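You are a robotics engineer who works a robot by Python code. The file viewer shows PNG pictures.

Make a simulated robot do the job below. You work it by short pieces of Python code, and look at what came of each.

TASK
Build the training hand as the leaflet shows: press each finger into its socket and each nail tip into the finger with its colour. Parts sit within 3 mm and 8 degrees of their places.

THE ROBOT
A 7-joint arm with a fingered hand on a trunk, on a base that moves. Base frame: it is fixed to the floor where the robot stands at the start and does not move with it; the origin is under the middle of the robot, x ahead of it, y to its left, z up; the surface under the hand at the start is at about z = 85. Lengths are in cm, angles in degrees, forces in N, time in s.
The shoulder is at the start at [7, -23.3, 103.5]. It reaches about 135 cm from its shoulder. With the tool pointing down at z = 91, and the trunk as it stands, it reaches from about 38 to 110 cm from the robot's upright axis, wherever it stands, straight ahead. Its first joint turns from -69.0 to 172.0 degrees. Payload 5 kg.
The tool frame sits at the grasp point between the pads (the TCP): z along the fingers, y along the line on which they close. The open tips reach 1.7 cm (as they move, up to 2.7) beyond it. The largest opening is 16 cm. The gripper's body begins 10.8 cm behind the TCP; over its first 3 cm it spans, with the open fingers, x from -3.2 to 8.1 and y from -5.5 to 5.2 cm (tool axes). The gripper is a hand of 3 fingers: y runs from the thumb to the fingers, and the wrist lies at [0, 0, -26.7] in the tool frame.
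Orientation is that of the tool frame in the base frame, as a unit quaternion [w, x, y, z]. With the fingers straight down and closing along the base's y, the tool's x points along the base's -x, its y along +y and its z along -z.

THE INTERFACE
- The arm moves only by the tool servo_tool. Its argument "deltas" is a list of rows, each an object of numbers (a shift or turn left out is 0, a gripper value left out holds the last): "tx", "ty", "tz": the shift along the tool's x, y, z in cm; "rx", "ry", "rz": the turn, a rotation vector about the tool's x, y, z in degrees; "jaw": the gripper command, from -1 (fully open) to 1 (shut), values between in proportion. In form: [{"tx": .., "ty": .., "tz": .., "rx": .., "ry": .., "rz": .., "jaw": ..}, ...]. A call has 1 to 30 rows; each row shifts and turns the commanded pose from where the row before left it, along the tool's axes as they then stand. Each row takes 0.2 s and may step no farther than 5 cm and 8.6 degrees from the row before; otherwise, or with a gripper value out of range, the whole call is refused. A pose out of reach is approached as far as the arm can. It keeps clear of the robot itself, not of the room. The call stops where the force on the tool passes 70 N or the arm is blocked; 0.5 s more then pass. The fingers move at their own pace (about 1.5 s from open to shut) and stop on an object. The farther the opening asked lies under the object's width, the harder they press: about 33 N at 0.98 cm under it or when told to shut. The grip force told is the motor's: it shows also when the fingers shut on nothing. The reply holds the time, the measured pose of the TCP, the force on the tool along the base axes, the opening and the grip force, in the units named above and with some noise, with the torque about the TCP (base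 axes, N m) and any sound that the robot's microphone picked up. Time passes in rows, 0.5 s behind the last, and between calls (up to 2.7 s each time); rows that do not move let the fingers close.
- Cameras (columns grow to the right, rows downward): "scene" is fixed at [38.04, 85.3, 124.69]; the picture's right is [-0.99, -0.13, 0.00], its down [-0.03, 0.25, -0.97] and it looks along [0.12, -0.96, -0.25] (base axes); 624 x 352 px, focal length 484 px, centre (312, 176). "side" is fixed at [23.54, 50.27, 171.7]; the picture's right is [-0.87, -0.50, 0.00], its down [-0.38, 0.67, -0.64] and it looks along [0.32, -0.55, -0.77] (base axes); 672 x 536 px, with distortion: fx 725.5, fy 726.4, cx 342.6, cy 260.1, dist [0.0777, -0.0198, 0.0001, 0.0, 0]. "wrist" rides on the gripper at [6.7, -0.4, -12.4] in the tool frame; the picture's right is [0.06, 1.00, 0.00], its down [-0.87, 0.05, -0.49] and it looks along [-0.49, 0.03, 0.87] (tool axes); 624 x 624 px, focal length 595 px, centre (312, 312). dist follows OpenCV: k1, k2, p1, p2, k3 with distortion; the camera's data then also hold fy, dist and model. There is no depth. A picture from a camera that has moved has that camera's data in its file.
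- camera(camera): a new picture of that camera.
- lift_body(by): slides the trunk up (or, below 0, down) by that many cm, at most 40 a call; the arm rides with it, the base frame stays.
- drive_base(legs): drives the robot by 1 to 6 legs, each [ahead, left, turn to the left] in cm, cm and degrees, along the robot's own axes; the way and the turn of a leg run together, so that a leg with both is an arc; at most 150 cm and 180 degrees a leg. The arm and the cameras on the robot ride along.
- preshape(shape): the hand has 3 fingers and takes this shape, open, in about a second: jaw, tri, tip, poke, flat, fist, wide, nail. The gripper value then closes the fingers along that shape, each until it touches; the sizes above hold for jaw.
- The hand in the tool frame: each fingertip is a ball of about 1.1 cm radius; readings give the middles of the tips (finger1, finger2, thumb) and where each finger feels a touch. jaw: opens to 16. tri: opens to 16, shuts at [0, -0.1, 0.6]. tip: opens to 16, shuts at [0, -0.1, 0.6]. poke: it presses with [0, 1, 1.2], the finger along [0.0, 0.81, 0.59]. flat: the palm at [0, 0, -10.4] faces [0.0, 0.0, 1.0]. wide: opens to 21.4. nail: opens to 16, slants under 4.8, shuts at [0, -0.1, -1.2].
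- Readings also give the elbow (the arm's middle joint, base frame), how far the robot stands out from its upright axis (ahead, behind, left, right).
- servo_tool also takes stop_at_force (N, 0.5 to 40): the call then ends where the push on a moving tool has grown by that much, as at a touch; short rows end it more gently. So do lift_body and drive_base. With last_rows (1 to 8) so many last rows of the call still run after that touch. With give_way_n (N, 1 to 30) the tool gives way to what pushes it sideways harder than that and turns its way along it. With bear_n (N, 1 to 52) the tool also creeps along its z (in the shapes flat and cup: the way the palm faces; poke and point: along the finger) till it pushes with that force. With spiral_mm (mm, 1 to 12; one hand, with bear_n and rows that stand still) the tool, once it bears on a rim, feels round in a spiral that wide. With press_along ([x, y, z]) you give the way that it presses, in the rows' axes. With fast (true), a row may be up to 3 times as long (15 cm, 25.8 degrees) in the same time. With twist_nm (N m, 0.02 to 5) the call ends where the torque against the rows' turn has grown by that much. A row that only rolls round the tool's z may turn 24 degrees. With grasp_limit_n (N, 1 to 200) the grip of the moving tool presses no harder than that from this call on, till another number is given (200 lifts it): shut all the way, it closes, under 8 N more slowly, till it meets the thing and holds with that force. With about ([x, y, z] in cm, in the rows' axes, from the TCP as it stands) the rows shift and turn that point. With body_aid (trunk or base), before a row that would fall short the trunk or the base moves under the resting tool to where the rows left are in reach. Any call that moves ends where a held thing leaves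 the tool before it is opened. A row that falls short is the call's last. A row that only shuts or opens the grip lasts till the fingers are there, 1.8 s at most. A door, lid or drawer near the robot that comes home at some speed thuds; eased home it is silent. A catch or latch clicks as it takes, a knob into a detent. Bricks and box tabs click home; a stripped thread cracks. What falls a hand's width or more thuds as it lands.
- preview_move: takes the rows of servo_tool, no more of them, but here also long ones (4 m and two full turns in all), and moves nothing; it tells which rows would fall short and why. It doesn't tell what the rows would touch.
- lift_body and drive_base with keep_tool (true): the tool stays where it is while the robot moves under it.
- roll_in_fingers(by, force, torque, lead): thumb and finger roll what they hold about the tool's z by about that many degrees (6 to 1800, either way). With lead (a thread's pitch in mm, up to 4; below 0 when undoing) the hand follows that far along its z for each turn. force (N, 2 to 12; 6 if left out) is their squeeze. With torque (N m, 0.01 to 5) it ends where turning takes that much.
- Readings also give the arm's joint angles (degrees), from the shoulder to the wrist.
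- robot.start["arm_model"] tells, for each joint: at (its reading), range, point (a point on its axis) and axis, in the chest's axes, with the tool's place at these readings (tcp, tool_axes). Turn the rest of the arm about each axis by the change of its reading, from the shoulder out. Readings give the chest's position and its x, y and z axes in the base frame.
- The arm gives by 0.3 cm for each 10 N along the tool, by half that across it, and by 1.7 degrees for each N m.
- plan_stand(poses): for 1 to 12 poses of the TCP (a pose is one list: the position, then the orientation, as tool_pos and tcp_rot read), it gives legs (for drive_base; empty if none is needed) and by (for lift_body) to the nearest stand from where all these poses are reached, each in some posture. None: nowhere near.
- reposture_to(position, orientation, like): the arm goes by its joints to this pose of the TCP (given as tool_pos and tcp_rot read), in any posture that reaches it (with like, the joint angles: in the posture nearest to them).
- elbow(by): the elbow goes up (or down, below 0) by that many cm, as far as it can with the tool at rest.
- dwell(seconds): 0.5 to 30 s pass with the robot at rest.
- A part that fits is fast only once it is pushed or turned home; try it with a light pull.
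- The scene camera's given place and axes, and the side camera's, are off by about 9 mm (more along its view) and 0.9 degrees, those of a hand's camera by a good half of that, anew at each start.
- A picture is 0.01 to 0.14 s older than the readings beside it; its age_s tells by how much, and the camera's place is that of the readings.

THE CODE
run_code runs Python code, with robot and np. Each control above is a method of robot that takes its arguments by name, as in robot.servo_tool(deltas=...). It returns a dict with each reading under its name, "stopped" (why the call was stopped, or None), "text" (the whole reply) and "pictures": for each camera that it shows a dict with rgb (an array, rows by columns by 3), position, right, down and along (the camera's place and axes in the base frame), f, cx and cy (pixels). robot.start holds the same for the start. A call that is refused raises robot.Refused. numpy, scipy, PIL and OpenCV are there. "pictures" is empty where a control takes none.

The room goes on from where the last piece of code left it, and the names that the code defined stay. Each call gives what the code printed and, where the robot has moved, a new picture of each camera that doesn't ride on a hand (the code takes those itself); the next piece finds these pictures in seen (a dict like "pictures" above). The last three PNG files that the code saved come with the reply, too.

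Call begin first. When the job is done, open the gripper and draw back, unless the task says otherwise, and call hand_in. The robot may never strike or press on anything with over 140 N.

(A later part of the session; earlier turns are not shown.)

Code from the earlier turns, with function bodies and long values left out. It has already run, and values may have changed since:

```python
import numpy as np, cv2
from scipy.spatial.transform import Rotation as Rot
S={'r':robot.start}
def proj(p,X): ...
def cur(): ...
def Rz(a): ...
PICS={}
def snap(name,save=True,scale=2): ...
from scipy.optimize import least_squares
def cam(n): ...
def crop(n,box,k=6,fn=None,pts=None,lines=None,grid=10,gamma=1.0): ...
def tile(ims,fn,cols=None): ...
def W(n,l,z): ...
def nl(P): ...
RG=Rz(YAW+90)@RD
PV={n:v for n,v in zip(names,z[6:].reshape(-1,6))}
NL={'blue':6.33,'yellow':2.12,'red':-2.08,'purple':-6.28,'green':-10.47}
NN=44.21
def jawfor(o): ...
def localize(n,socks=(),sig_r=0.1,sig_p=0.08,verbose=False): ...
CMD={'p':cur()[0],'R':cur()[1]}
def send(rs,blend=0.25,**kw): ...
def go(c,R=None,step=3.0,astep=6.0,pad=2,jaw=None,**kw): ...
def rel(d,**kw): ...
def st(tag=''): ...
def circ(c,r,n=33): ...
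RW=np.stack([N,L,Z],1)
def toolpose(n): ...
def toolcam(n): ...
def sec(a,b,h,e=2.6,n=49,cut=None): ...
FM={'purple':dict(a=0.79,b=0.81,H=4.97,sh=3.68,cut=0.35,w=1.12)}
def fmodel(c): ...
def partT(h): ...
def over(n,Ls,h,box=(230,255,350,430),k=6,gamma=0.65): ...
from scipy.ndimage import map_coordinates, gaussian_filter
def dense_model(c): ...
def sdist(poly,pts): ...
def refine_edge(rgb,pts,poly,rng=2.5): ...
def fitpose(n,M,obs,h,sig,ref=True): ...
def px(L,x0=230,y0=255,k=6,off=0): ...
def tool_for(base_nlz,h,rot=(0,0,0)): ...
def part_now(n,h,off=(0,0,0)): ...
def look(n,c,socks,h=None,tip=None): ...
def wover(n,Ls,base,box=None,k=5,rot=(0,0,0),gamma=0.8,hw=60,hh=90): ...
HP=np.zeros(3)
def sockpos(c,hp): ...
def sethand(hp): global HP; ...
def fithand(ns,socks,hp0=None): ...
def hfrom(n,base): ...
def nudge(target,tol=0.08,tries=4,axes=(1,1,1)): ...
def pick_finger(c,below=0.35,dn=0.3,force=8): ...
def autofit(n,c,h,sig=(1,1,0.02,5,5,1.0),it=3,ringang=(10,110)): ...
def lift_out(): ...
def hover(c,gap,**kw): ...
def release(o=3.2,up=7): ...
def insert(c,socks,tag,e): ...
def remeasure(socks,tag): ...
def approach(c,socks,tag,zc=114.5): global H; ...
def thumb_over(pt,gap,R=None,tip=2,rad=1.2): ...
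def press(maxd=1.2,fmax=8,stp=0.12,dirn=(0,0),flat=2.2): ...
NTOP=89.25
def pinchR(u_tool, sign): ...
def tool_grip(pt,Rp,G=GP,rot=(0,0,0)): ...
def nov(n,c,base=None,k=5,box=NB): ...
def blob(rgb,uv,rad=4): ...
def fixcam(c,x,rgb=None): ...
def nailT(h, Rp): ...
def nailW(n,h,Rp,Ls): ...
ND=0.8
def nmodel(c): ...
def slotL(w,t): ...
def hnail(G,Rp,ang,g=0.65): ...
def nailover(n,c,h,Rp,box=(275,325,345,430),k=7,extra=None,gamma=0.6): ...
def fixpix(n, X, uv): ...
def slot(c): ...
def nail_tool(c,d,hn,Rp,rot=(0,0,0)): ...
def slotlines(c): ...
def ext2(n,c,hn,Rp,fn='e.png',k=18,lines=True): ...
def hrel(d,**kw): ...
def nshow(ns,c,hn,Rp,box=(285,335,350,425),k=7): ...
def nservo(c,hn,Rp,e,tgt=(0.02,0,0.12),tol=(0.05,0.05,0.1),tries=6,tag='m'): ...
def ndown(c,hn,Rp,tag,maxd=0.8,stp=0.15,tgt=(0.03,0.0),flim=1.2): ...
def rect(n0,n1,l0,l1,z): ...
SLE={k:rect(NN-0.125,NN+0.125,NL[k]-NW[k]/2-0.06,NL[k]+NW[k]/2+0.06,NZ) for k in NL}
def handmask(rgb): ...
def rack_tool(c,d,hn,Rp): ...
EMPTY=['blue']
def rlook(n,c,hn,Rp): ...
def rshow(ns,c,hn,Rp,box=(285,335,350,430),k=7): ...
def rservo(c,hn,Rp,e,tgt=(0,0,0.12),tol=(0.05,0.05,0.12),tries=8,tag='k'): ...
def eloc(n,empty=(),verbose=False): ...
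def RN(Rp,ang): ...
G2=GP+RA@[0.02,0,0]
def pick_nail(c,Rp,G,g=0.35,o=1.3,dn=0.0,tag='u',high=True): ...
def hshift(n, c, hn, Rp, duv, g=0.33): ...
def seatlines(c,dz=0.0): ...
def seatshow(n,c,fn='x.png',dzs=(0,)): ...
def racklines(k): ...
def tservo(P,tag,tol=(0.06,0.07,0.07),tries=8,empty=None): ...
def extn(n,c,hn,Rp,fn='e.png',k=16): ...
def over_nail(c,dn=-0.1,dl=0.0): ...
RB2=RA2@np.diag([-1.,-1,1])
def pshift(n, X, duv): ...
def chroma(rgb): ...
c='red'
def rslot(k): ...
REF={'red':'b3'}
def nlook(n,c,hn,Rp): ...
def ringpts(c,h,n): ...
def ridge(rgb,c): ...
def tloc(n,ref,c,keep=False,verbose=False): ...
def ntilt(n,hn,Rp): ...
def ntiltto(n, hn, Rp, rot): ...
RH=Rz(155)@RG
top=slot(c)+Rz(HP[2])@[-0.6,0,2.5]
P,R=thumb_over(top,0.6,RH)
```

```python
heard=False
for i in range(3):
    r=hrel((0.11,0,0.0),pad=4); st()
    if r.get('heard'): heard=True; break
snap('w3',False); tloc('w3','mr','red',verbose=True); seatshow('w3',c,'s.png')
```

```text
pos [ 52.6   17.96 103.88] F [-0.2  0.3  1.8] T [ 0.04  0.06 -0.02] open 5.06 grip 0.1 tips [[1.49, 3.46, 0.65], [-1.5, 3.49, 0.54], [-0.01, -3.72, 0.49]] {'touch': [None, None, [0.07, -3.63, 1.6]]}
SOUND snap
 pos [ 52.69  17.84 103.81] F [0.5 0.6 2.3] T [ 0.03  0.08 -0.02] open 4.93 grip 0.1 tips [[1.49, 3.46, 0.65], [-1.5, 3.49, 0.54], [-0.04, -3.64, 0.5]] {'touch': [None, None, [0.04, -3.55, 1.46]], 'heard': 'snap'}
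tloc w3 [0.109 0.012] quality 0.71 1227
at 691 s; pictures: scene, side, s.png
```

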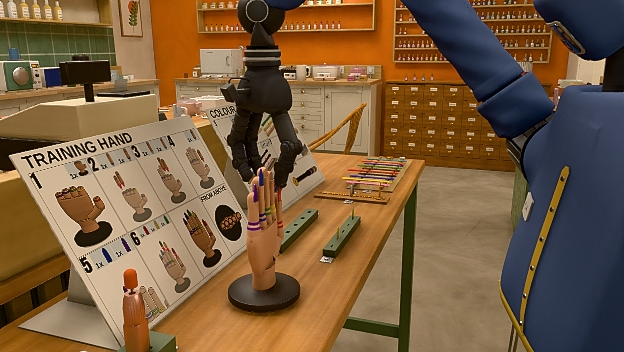

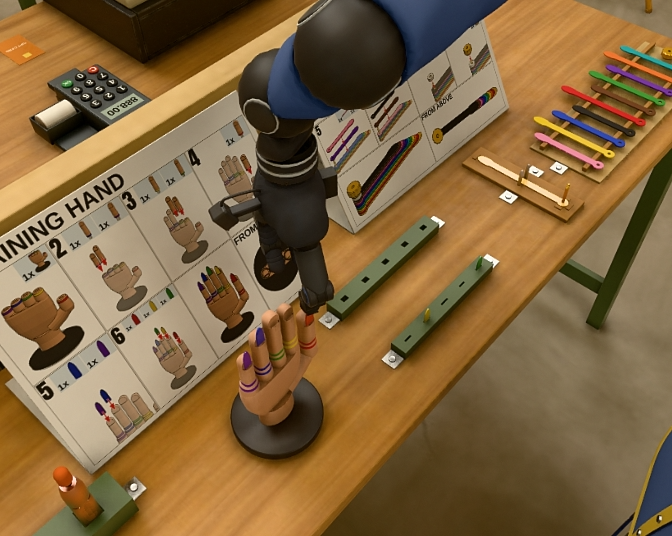

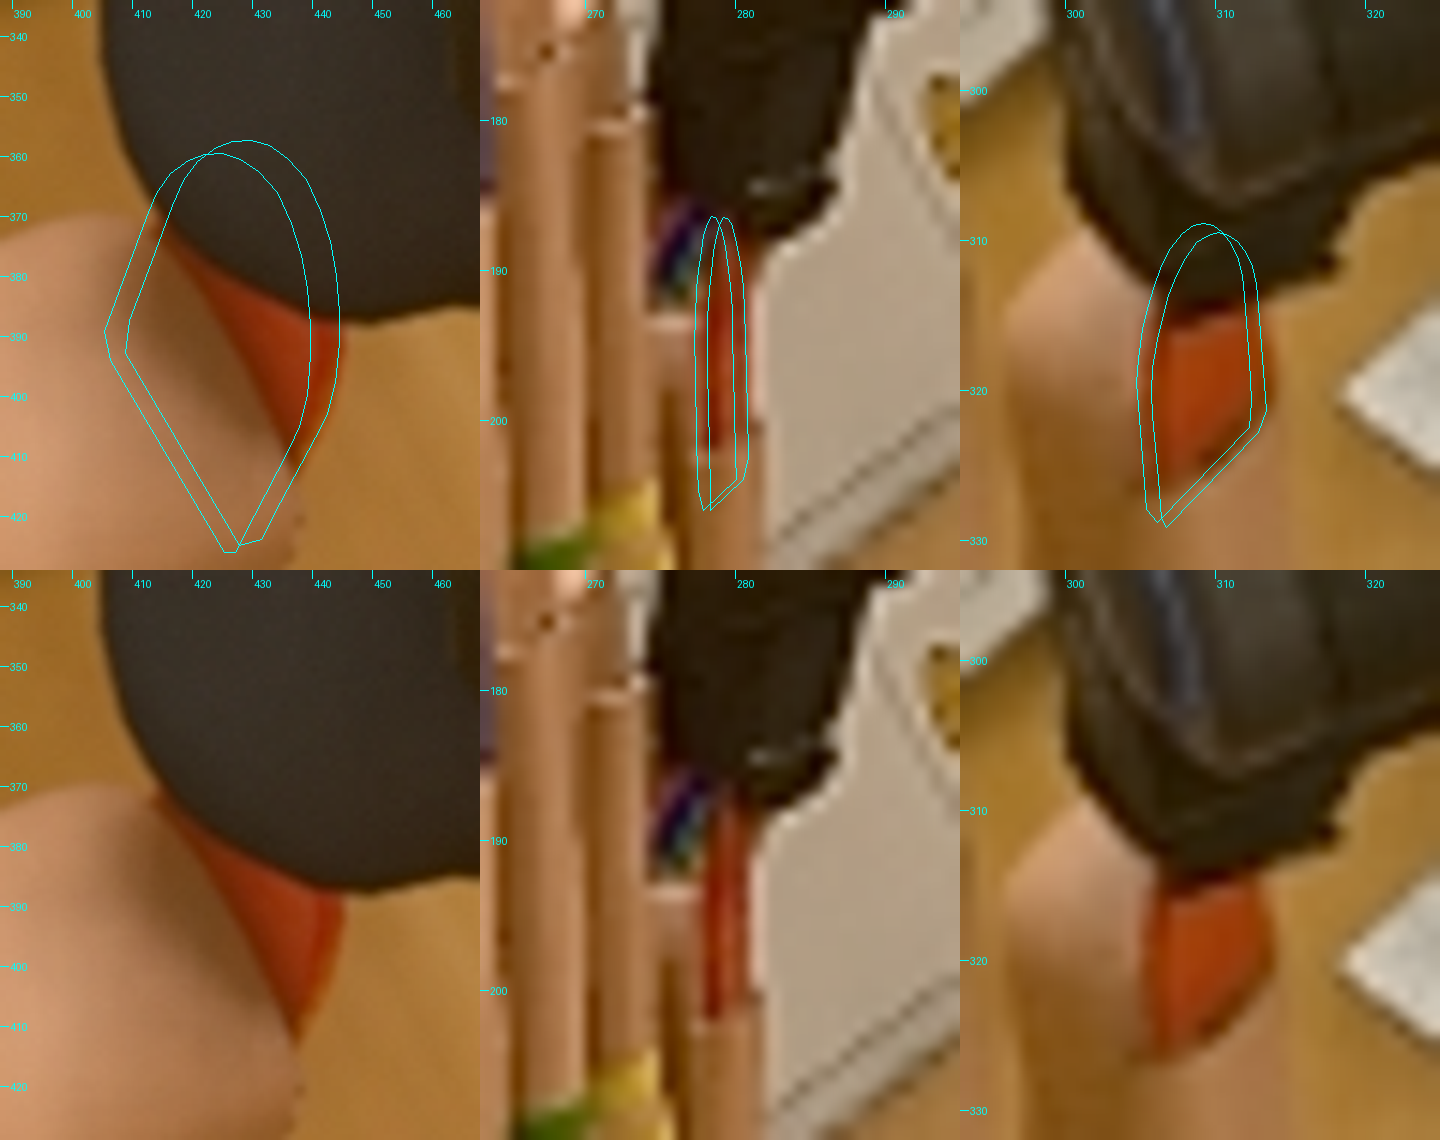

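```python
rel((0,0,1.5),step=0.5,pad=2); rel((0,0,3),step=1.0,pad=2,stop_at_force=4); st()
snap('w4',False); tloc('w4','mr','red',verbose=True); seatshow('w4',c,'s.png')
p0=nl(cur()[0]); go([p0[0],p0[1],113],step=2)
c='yellow'
P,R=tool_grip((NN,NL[c],NTOP-0.33),RB2,G2); print(P)
go([46,8,113],R,step=3,jaw=jawfor(0.7))
go([P[0],P[1],104],R,step=3); go(P+[0,0,4],R,step=2); st()
snap('u2',False); eloc('u2',EMPTY+['yellow_e'],True); print(nl(toolpose('u2')[0])-P)
crop('u2',(200,290,440,600),3,lines=racklines('yellow')+[np.array(e) for k in ['red','blue'] for e in SLE[k]],gamma=0.8,fn='x.png',grid=20)
```

```text
pos [ 52.68  17.9  108.4 ] F [-0.2  0.   0.1] T [-0.03 -0.03  0.01] open 4.98 grip 0.1 tips [[1.49, 3.46, 0.65], [-1.5, 3.49, 0.54], [0.04, -3.73, 0.56]] {}
tloc w4 [-0.264 -0.014] quality 0.66 1227
[43.64638083  1.50243915 89.29056768]
 pos [43.6   1.55 93.26] F [ 0.   0.4 -0.2] T [-0.01 -0.02  0.  ] open 0.86 grip 0.0 tips [[1.53, 1.35, 0.58], [-1.47, 1.39, 0.54], [0.06, -1.66, 0.42]] {}
eloc u2 77 [-0.02  -0.005 -0.011  0.047 -0.015]
[-0.05463554 -0.17486689  3.91771987]
at 700 s; pictures: scene, side, s.png, x.png
```

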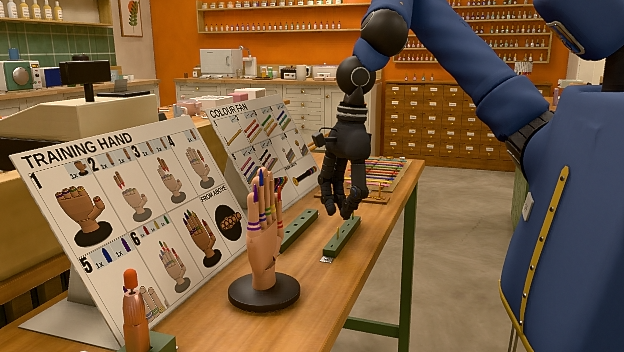

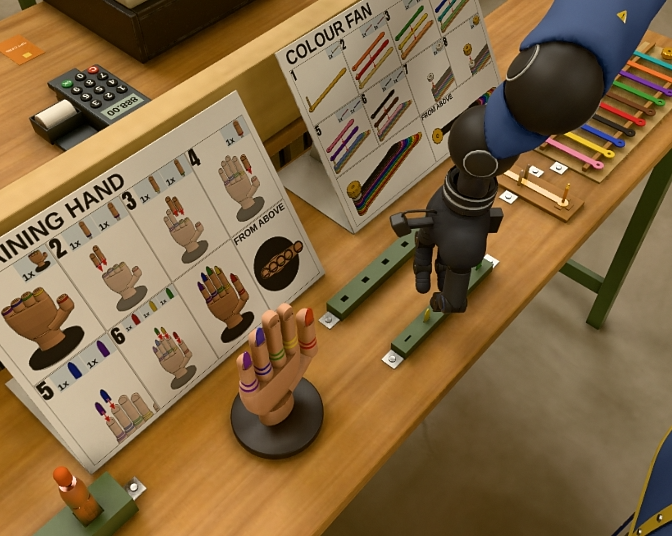

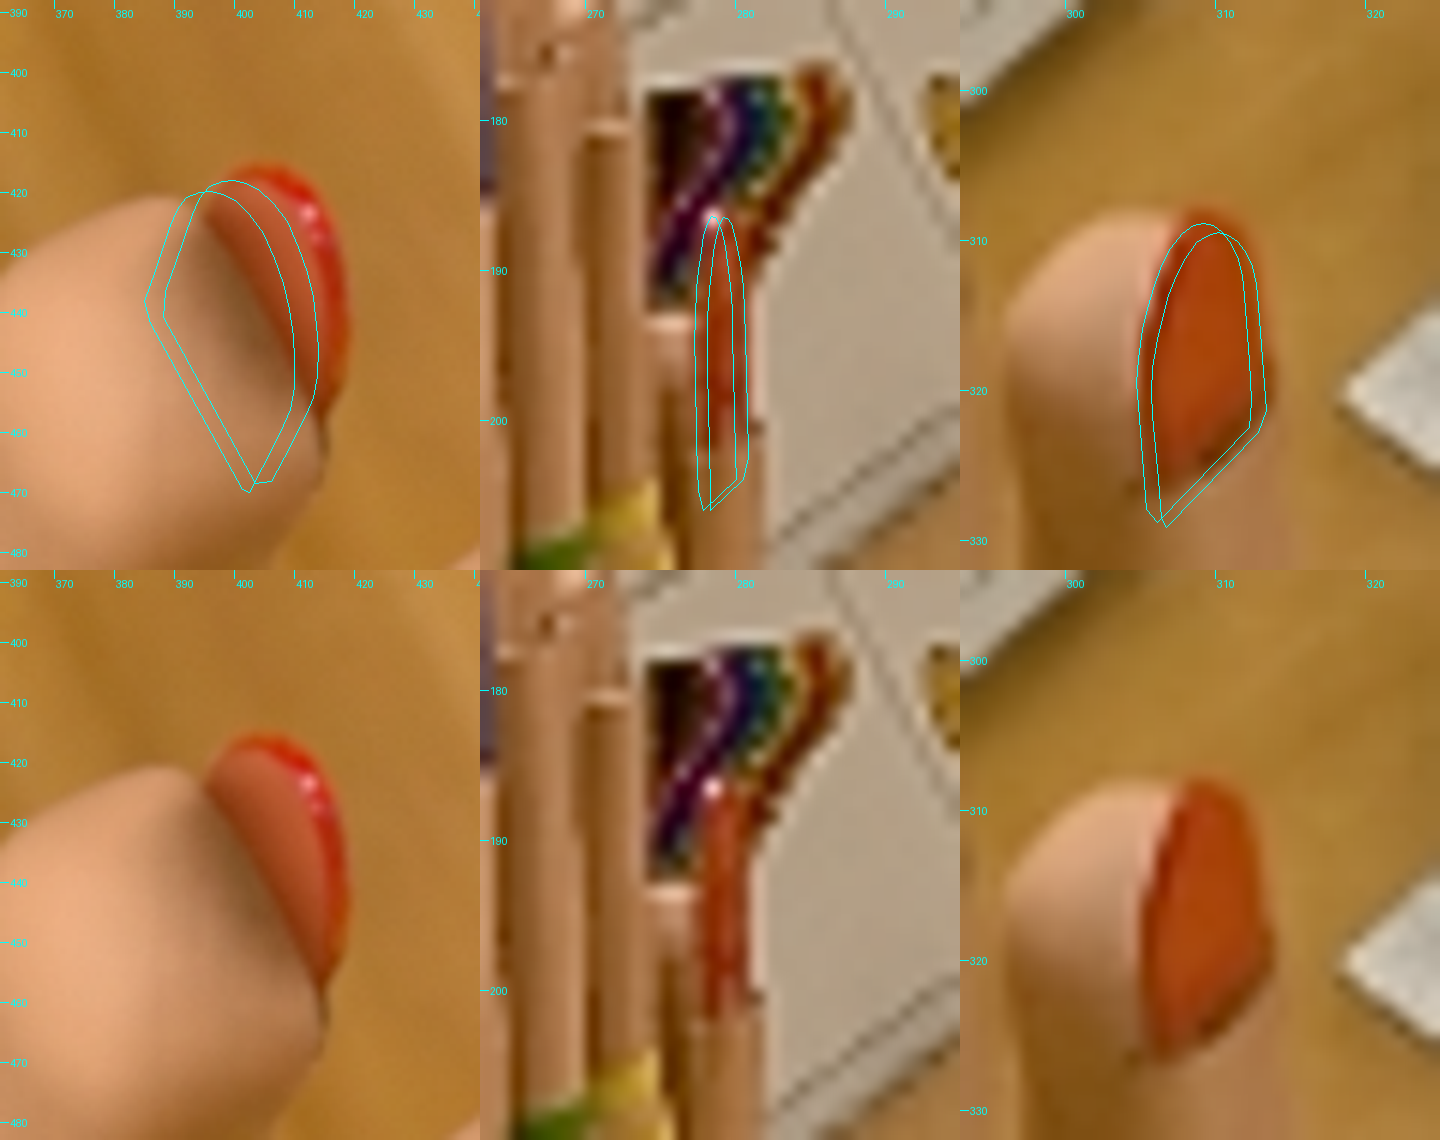

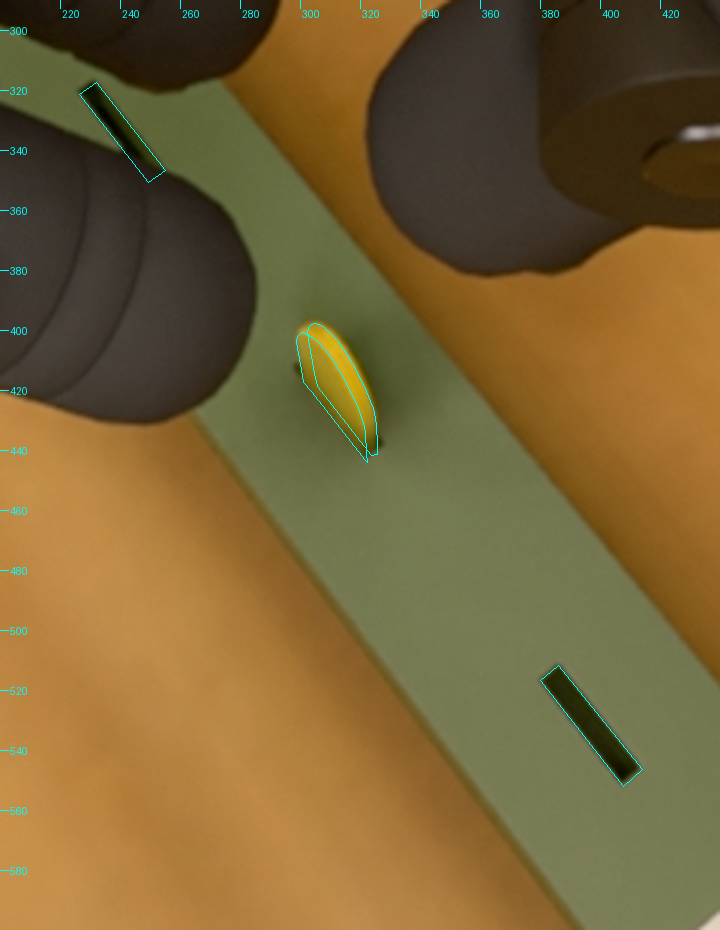

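```python
rel((0.05,0.12,-2.4),step=0.8); tservo(P+[0,0,1.5],'u0',tol=(0.1,0.1,0.15))
rel((0,0,-1.45),step=0.4,stop_at_force=3); tservo(P,'u1'); send([{},{},{}]); st()
crop('u1',(230,290,440,550),4,lines=racklines('yellow')+[np.array(e) for k in ['red','blue'] for e in SLE[k]],gamma=0.7,fn='x.png',grid=20)
```

```text
tool err [-0.015 -0.058 -0.125]
  tool err [ 0.056 -0.076  0.035]
  tool err [0.022 0.011 0.111]
  tool err [ 0.006 -0.009 -0.008]
 pos [43.72  1.59 89.26] F [ 0.1 -0.2  0.2] T [-0.    0.01  0.  ] open 0.86 grip 0.0 tips [[1.53, 1.35, 0.58], [-1.47, 1.39, 0.54], [0.06, -1.66, 0.42]] {}
at 705 s; pictures: scene, side, x.png
```

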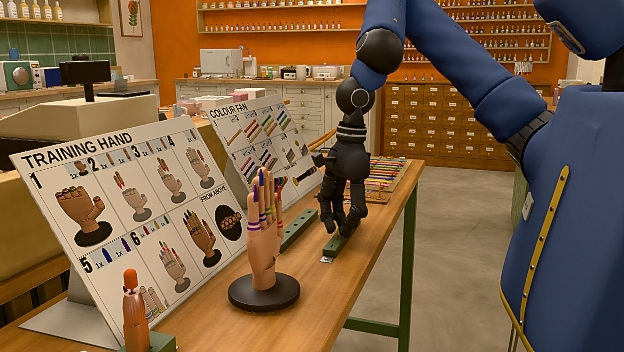

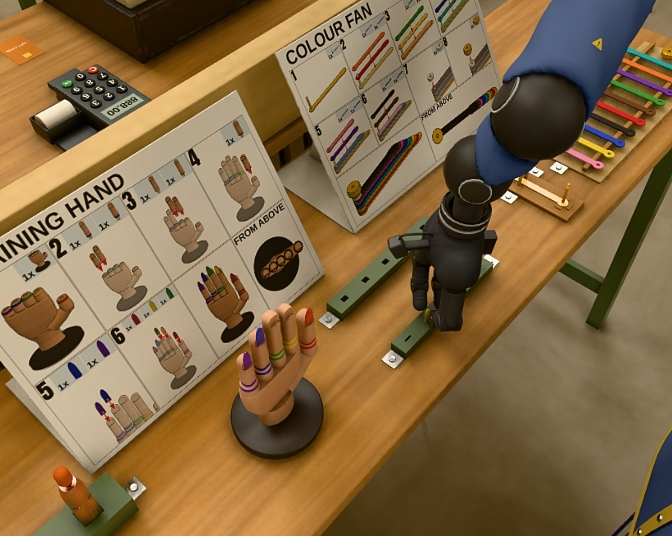

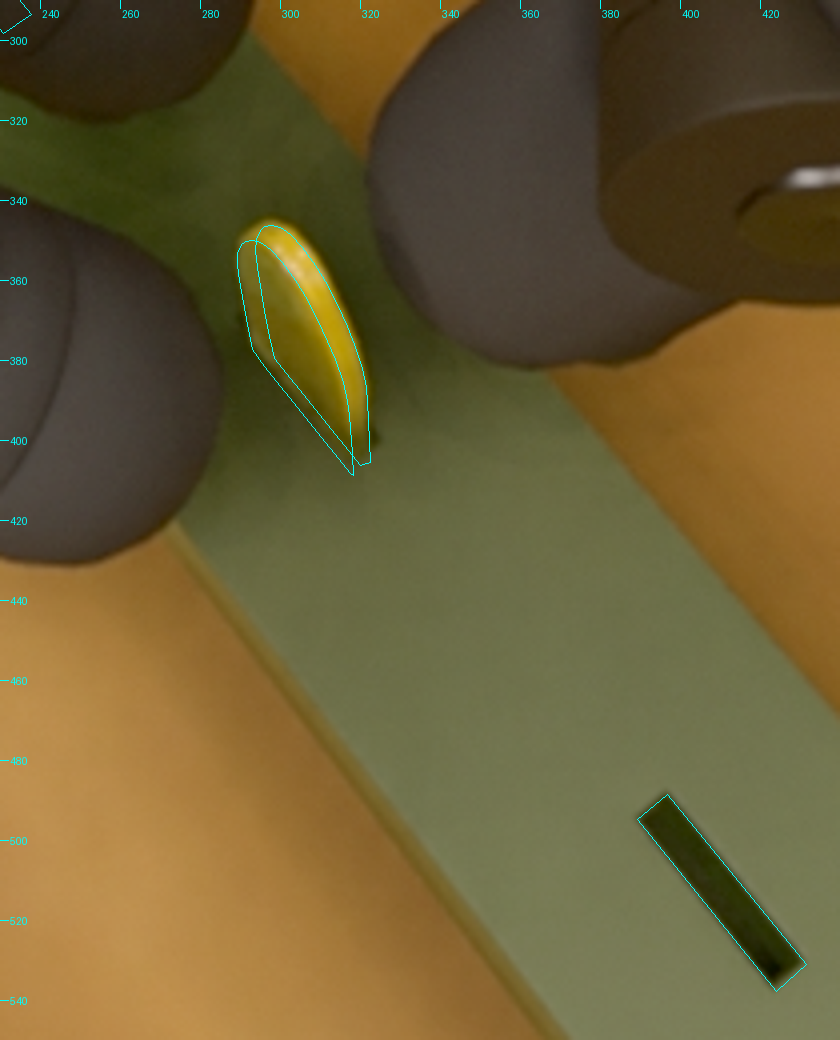

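```python
send([{'jaw':1.0},{},{},{}],grasp_limit_n=5); st()
RP=RB2; hn=hnail(G2,RB2,[0,0,0],g=0.35)
snap('v0',False); eloc('v0',EMPTY)
t=S['r'].get('touch'); assert t and t[0] and t[2]
rel((0,0,0.5),step=0.25,pad=3); st(); snap('v1',False); eloc('v1',EMPTY)
rel((0,0,1.0),step=0.3,pad=3); st(); EMPTY.append('yellow'); snap('v2',False)
rel((0,0,2),step=1.0,pad=3); st(); snap('v3',False)
tile([nailover('v1',c,hn,RP),nailover('v2',c,hn,RP),nailover('v3',c,hn,RP),crop('v3',(275,325,345,430),7,gamma=0.6)],'x.png')
```

```text
pos [43.72  1.59 89.26] F [-0.  -0.   0.1] T [-0.01 -0.01 -0.03] open 0.02 grip 5.4 tips [[1.48, 0.65, 0.57], [-1.55, 0.6, 0.47], [0.05, -0.87, 0.4]] {'touch': [[0.9, 0.02, 0.51], None, [0.34, -0.15, 0.51]]}
 pos [43.7   1.54 89.93] F [-0.  -0.  -0.1] T [ 0.02 -0.02  0.  ] open 0.02 grip 5.4 tips [[1.48, 0.65, 0.57], [-1.55, 0.6, 0.47], [0.05, -0.87, 0.4]] {'touch': [[0.91, -0.01, 0.5], None, [0.36, -0.2, 0.51]]}
 pos [43.68  1.55 91.  ] F [0.5 0.  0.1] T [-0.02 -0.01 -0.01] open 0.02 grip 6.0 tips [[1.48, 0.65, 0.57], [-1.55, 0.6, 0.47], [0.05, -0.87, 0.4]] {'touch': [[0.83, -0.04, 0.5], None, [0.27, -0.1, 0.47]]}
 pos [43.71  1.53 92.88] F [ 0.1 -0.1  0.1] T [0.   0.   0.02] open 0.02 grip 5.2 tips [[1.48, 0.65, 0.57], [-1.55, 0.6, 0.47], [0.05, -0.87, 0.4]] {'touch': [[0.82, -0.05, 0.5], None, [0.24, -0.06, 0.54]]}
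at 710 s; pictures: scene, side, x.png
```

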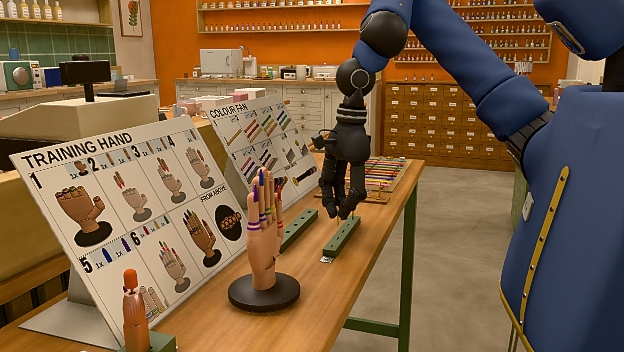

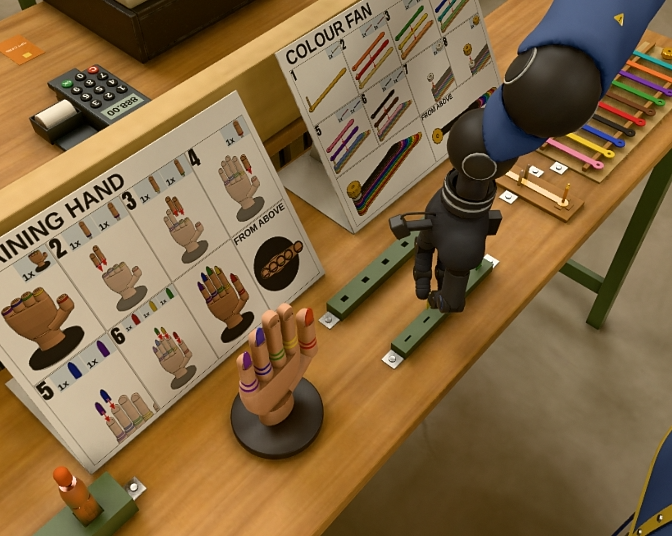

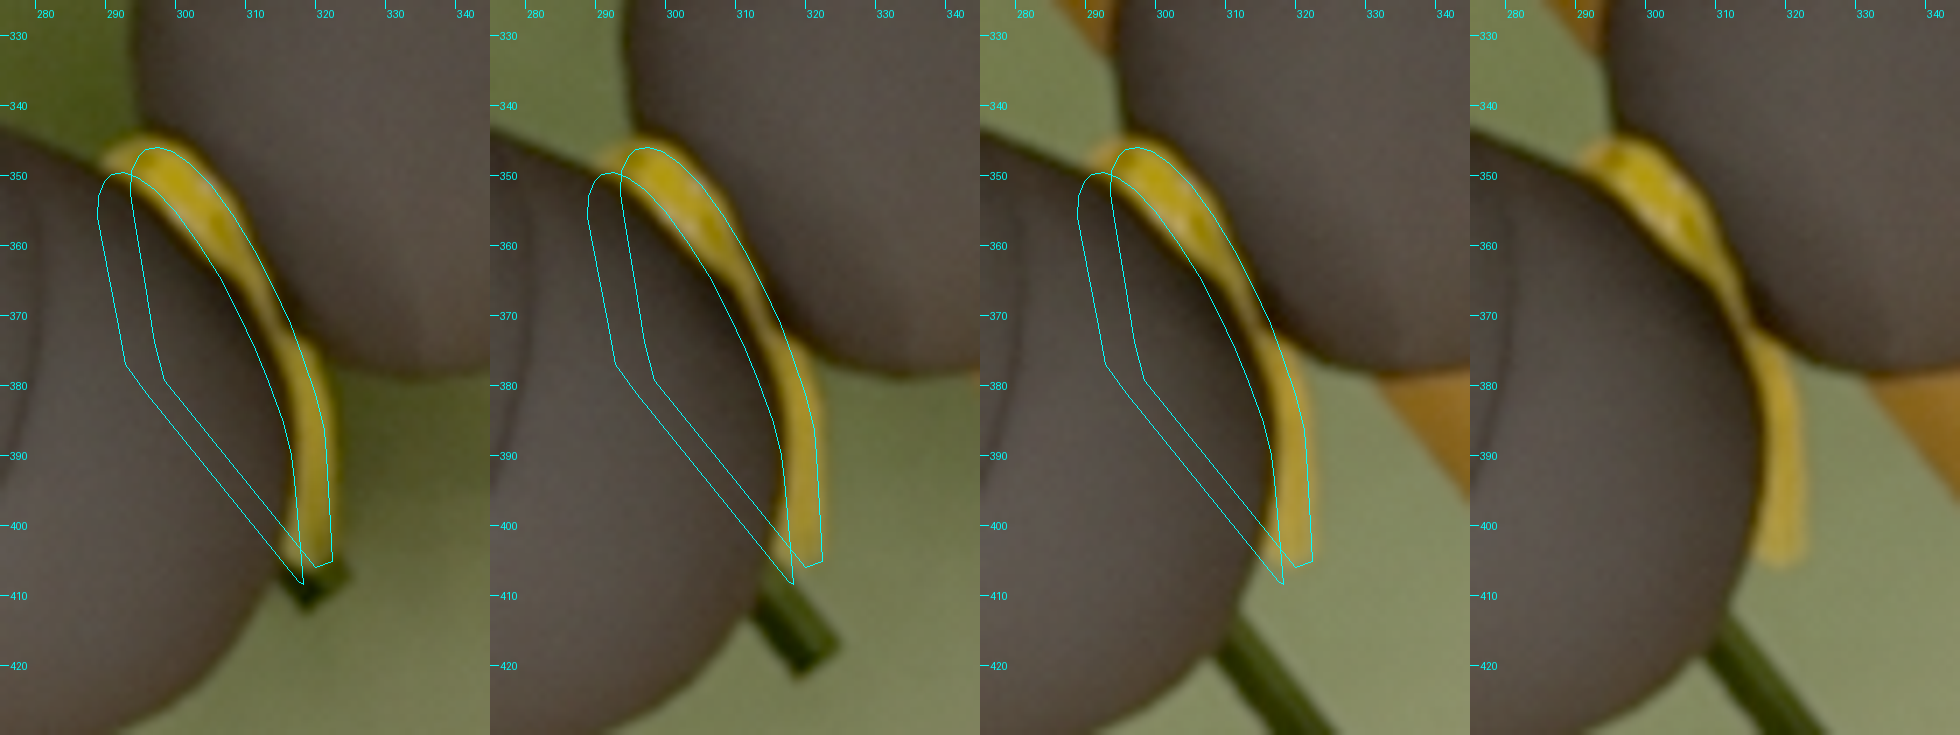

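```python
p0=nl(cur()[0]); go([p0[0],p0[1],114.5],step=2.5)
P,R=nail_tool(c,(-0.25,0,4.0),hn,RP,(0,-3.5,0)); print(P)
go([P[0],P[1],114.5],R,step=2.5); go(P,R,step=0.8,stop_at_force=3); st()
REF['yellow']='y1'
e=nlook('m0',c,hn,RP)
hrel(np.array([-0.25,0,1.9])-e,step=0.5,stop_at_force=3); st(); e=nlook('m1',c,hn,RP); print(ntilt('m1',hn,RP))
nshow(['m0','m1'],c,hn,RP,box=(270,335,350,500),k=6)
extn('m1',c,hn,RP)
```

```text
[ 48.68047336  21.94513914 111.54567284]
 pos [ 48.67  21.92 111.51] F [ 0.3 -0.5  0.1] T [-0.02 -0.01  0.  ] open 0.02 grip 4.7 tips [[1.54, 0.62, 0.66], [-1.52, 0.54, 0.6], [0.0, -0.78, 0.36]] {'touch': [[0.91, -0.01, 0.47], None, [0.26, -0.09, 0.55]]}
  m0 foot-slot [-0.227 -0.284  4.038] nf 0.32 [ 0.    0.    0.    0.14 -0.3   0.  ]
 pos [ 48.5   22.14 109.5 ] F [ 0.4 -0.   0.3] T [-0.02  0.01 -0.03] open 0.02 grip 5.7 tips [[1.54, 0.62, 0.66], [-1.52, 0.54, 0.6], [0.0, -0.78, 0.36]] {'touch': [[0.89, 0.02, 0.49], None, [0.26, -0.05, 0.45]]}
  m1 foot-slot [-0.497  0.638  1.906] nf 0.31 [ 0.    0.    0.   -0.07  0.35  0.  ]
[-0.1 -3.7  0.1]
at 718 s; pictures: scene, side, x.png, e.png
```

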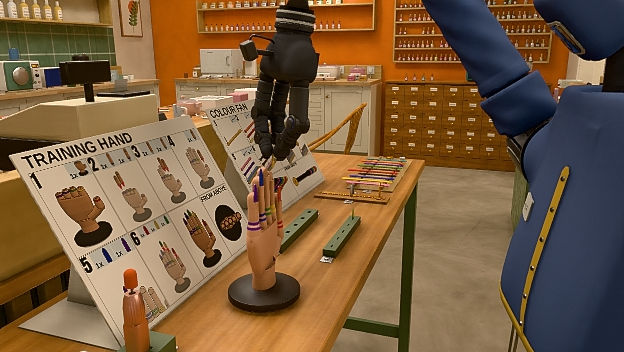

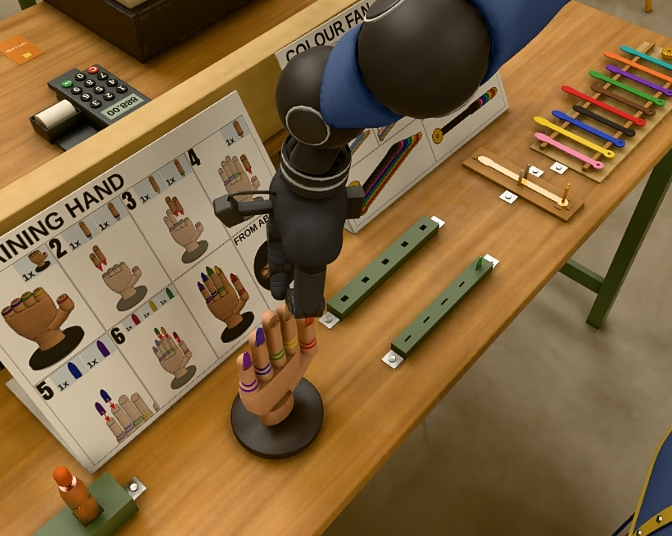

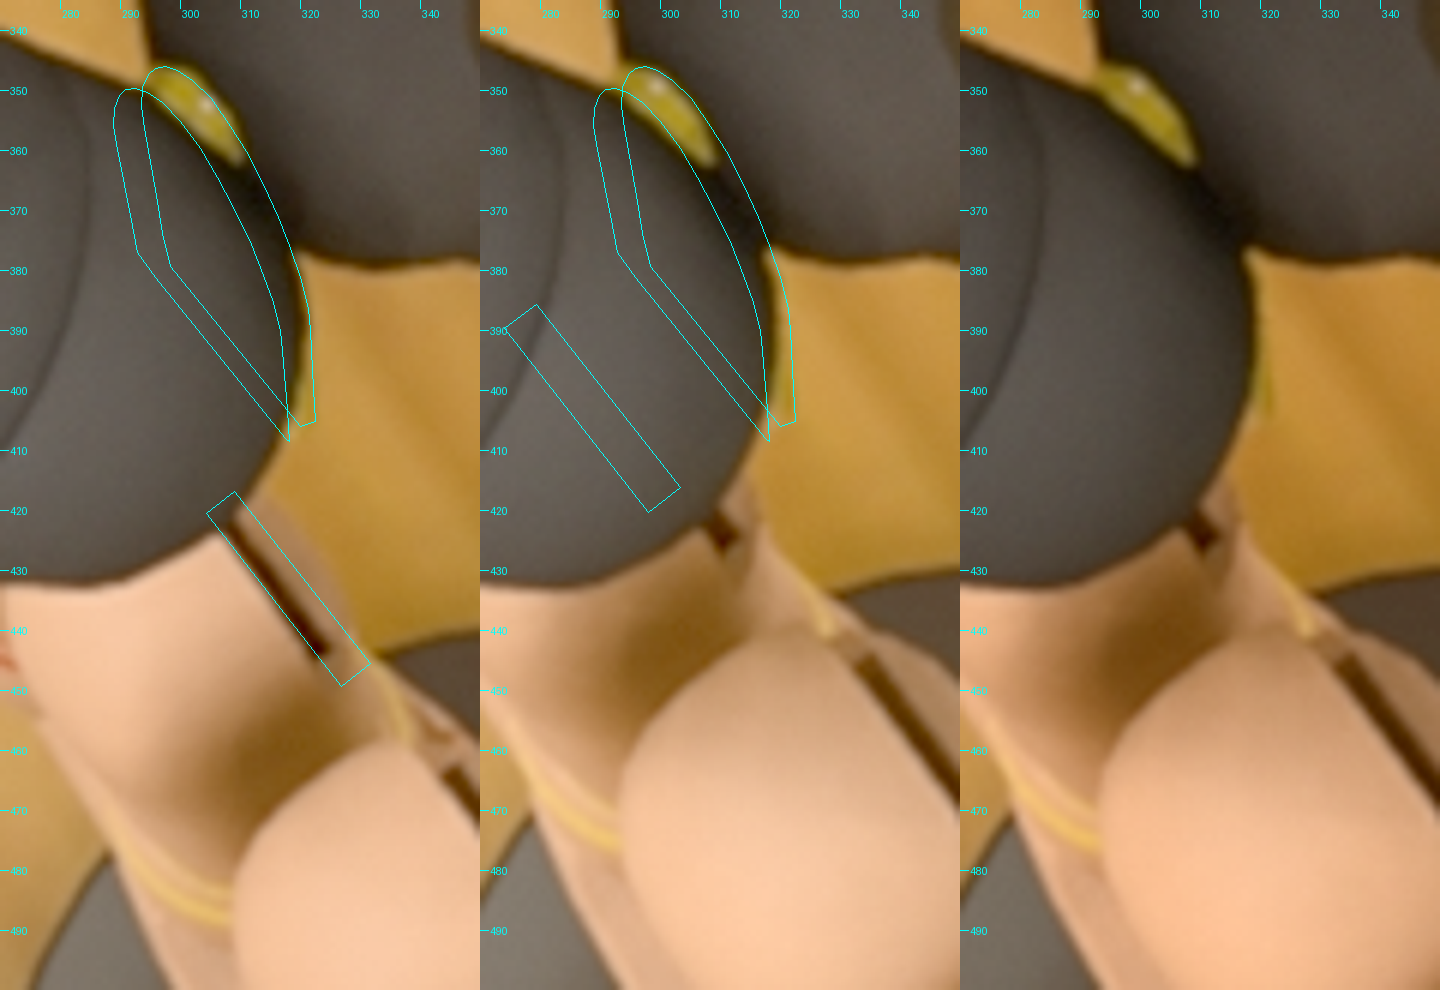

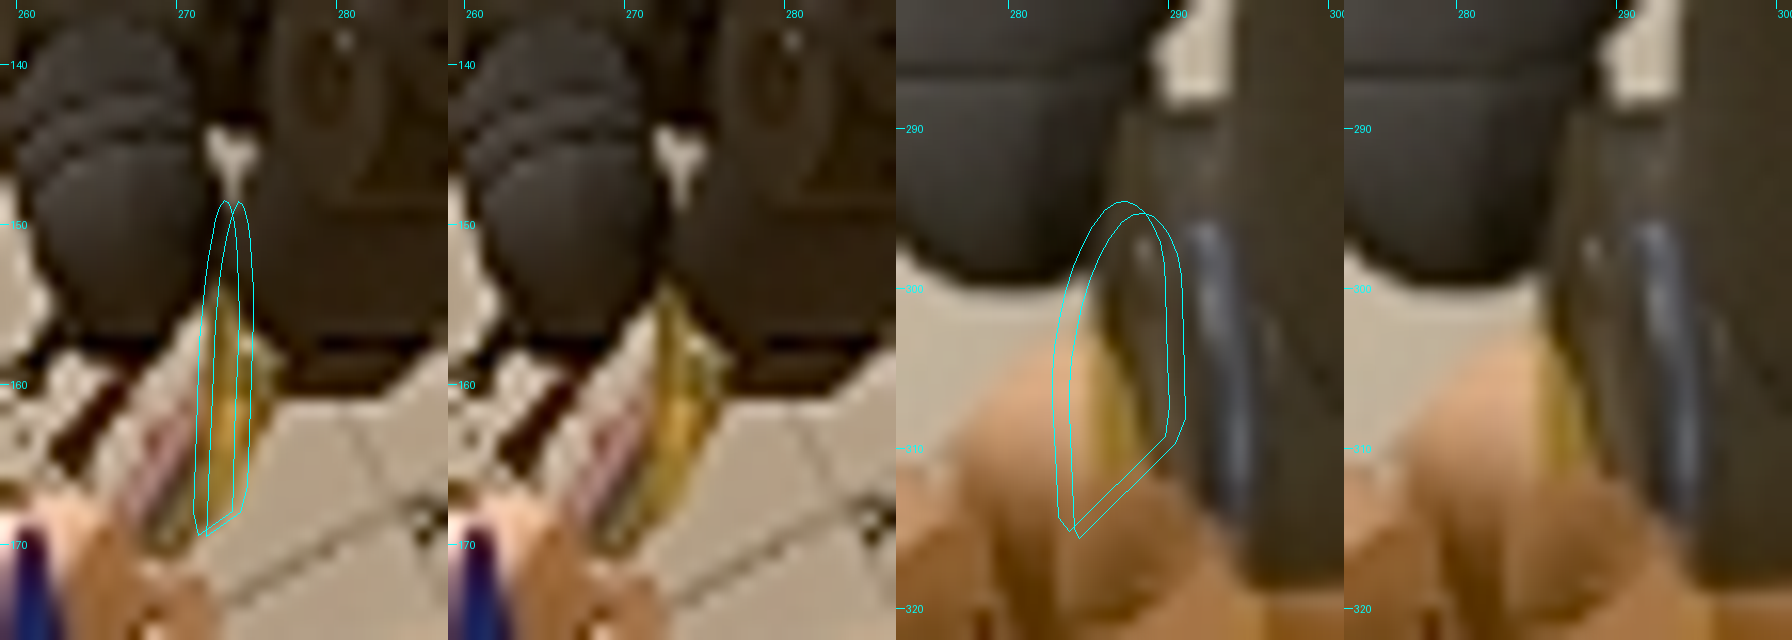

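```python
PV.pop('m1',None); PV.pop('m0',None)
def scorner(c,sn,sl): return W(*(slot(c)+Rz(HP[2])@[sn*0.105,sl*FM[c]['w']/2,0]))
X=scorner('yellow',-1,1)
print(pshift('m1',X,np.array([313.2,424.5])-proj(cam('m1'),X)))
print(pshift('m0',X,np.array([324.8,442.8])-proj(cam('m0'),X)))
tile([crop(n,(295,405,385,515),7,lines=slotlines('yellow')+slotlines('green'),gamma=0.8) for n in ['m0','m1']]+[crop('m1',(295,405,385,515),7,gamma=0.8)],'x7.png')
```

```text
[-0.04481452 -0.05247168]
[ 0.04355434 -0.06381221]
at 718 s; pictures: x7.png
```

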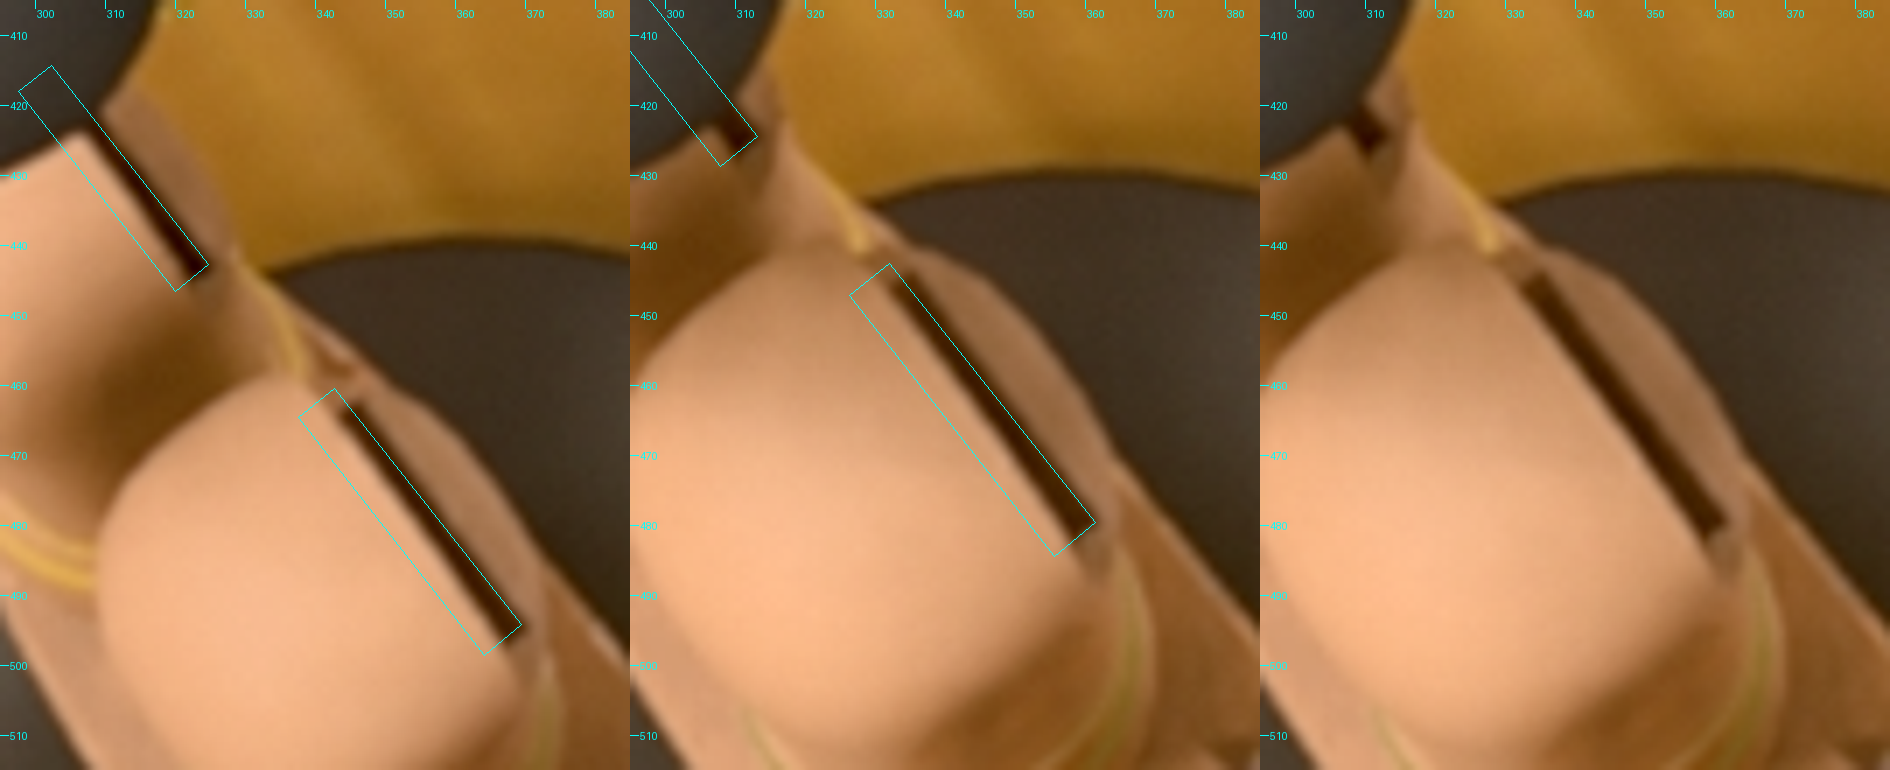

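```python
PICS['yr']=PICS['m1']; PV['yr']=PV['m1'].copy()
def tloc2(n,ref,cs='green',verbose=False):
    PV.pop(n,None)
    g=np.mgrid[-0.22:-0.03:0.012,-0.76:0.77:0.015].reshape(2,-1).T
    X=W(*slot(cs))+np.c_[g,np.zeros(len(g))]@(RW@Rz(HP[2])).T
    lum=lambda k:cv2.GaussianBlur(PICS[k]['rgb'].astype(np.float32).sum(2),(0,0),0.8)
    A,B=lum(ref),lum(n); smp=lambda I,q:map_coordinates(I,[q[:,1],q[:,0]],order=1)
    ta=smp(A,proj(cam(ref),X)-0.5); ta-=ta.mean(); ta/=np.linalg.norm(ta)
    def f(a):
        PV[n]=np.r_[0,0,0,a,0]; tb=smp(B,proj(cam(n),X)-0.5); tb=tb-tb.mean(); return tb/np.linalg.norm(tb)-ta
    best=min(((np.square(f([x,y])).sum(),x,y) for x in np.arange(-.3,.31,.03) for y in np.arange(-.3,.31,.03)))
    s=least_squares(f,best[1:],x_scale=0.05); r=f(s.x); qq=1-np.square(r).sum()/2
    if verbose: print('tloc2',n,np.round(s.x,3),round(qq,2))
    return qq
tloc2('m0','yr',verbose=True)
def nlook(n,c,hn,Rp):
    snap(n,False)
    if c=='yellow': k=(None,round(tloc2(n,'yr'),2)); assert k[1]>0.8,k
    else: k=localize(n)
    f=nl(nailW(n,hn,Rp,[np.array([[0,0,-ND]])])[0][0]); e=Rz(-HP[2])@(f-slot(c))
    print(' ',n,'foot-slot',np.round(e,3),'nf',k and k[1],np.round(PV.get(n,np.zeros(6)),2)); return e
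hn=hshift('m1',c,hn,RP,(-0.5,0),g=0.35)
e=nlook('m2',c,hn,RP)
hrel(np.array([-0.25,0,1.5])-e,step=0.3,pad=3); e=nlook('m2',c,hn,RP)
hrel(np.array([-0.15,0,0.6])-e,step=0.25,pad=3); st(); e=nlook('m3',c,hn,RP)
nshow(['m2','m3'],c,hn,RP,box=(285,340,355,440),k=8)
ext2('m3',c,hn,RP,lines=False)
```

```text
tloc2 m0 [ 0.041 -0.099] 0.97
hshift [-0.16508199 -0.22506887]
  m2 foot-slot [-0.405  0.231  1.906] nf 1.0 [ 0.    0.    0.   -0.04 -0.05  0.  ]
  m2 foot-slot [-0.192 -0.02   1.486] nf 0.94 [ 0.    0.    0.   -0.05  0.03  0.  ]
 pos [ 48.85  22.   108.04] F [-0.3  0.4 -0.3] T [-0.02  0.05  0.01] open 0.02 grip 5.0 tips [[1.54, 0.62, 0.66], [-1.52, 0.54, 0.6], [0.0, -0.78, 0.36]] {'touch': [[0.9, 0.02, 0.46], None, [0.23, -0.05, 0.48]]}
  m3 foot-slot [-0.141  0.203  0.424] nf 0.83 [0.   0.   0.   0.17 0.22 0.  ]
at 721 s; pictures: scene, side, x.png, e.png
```

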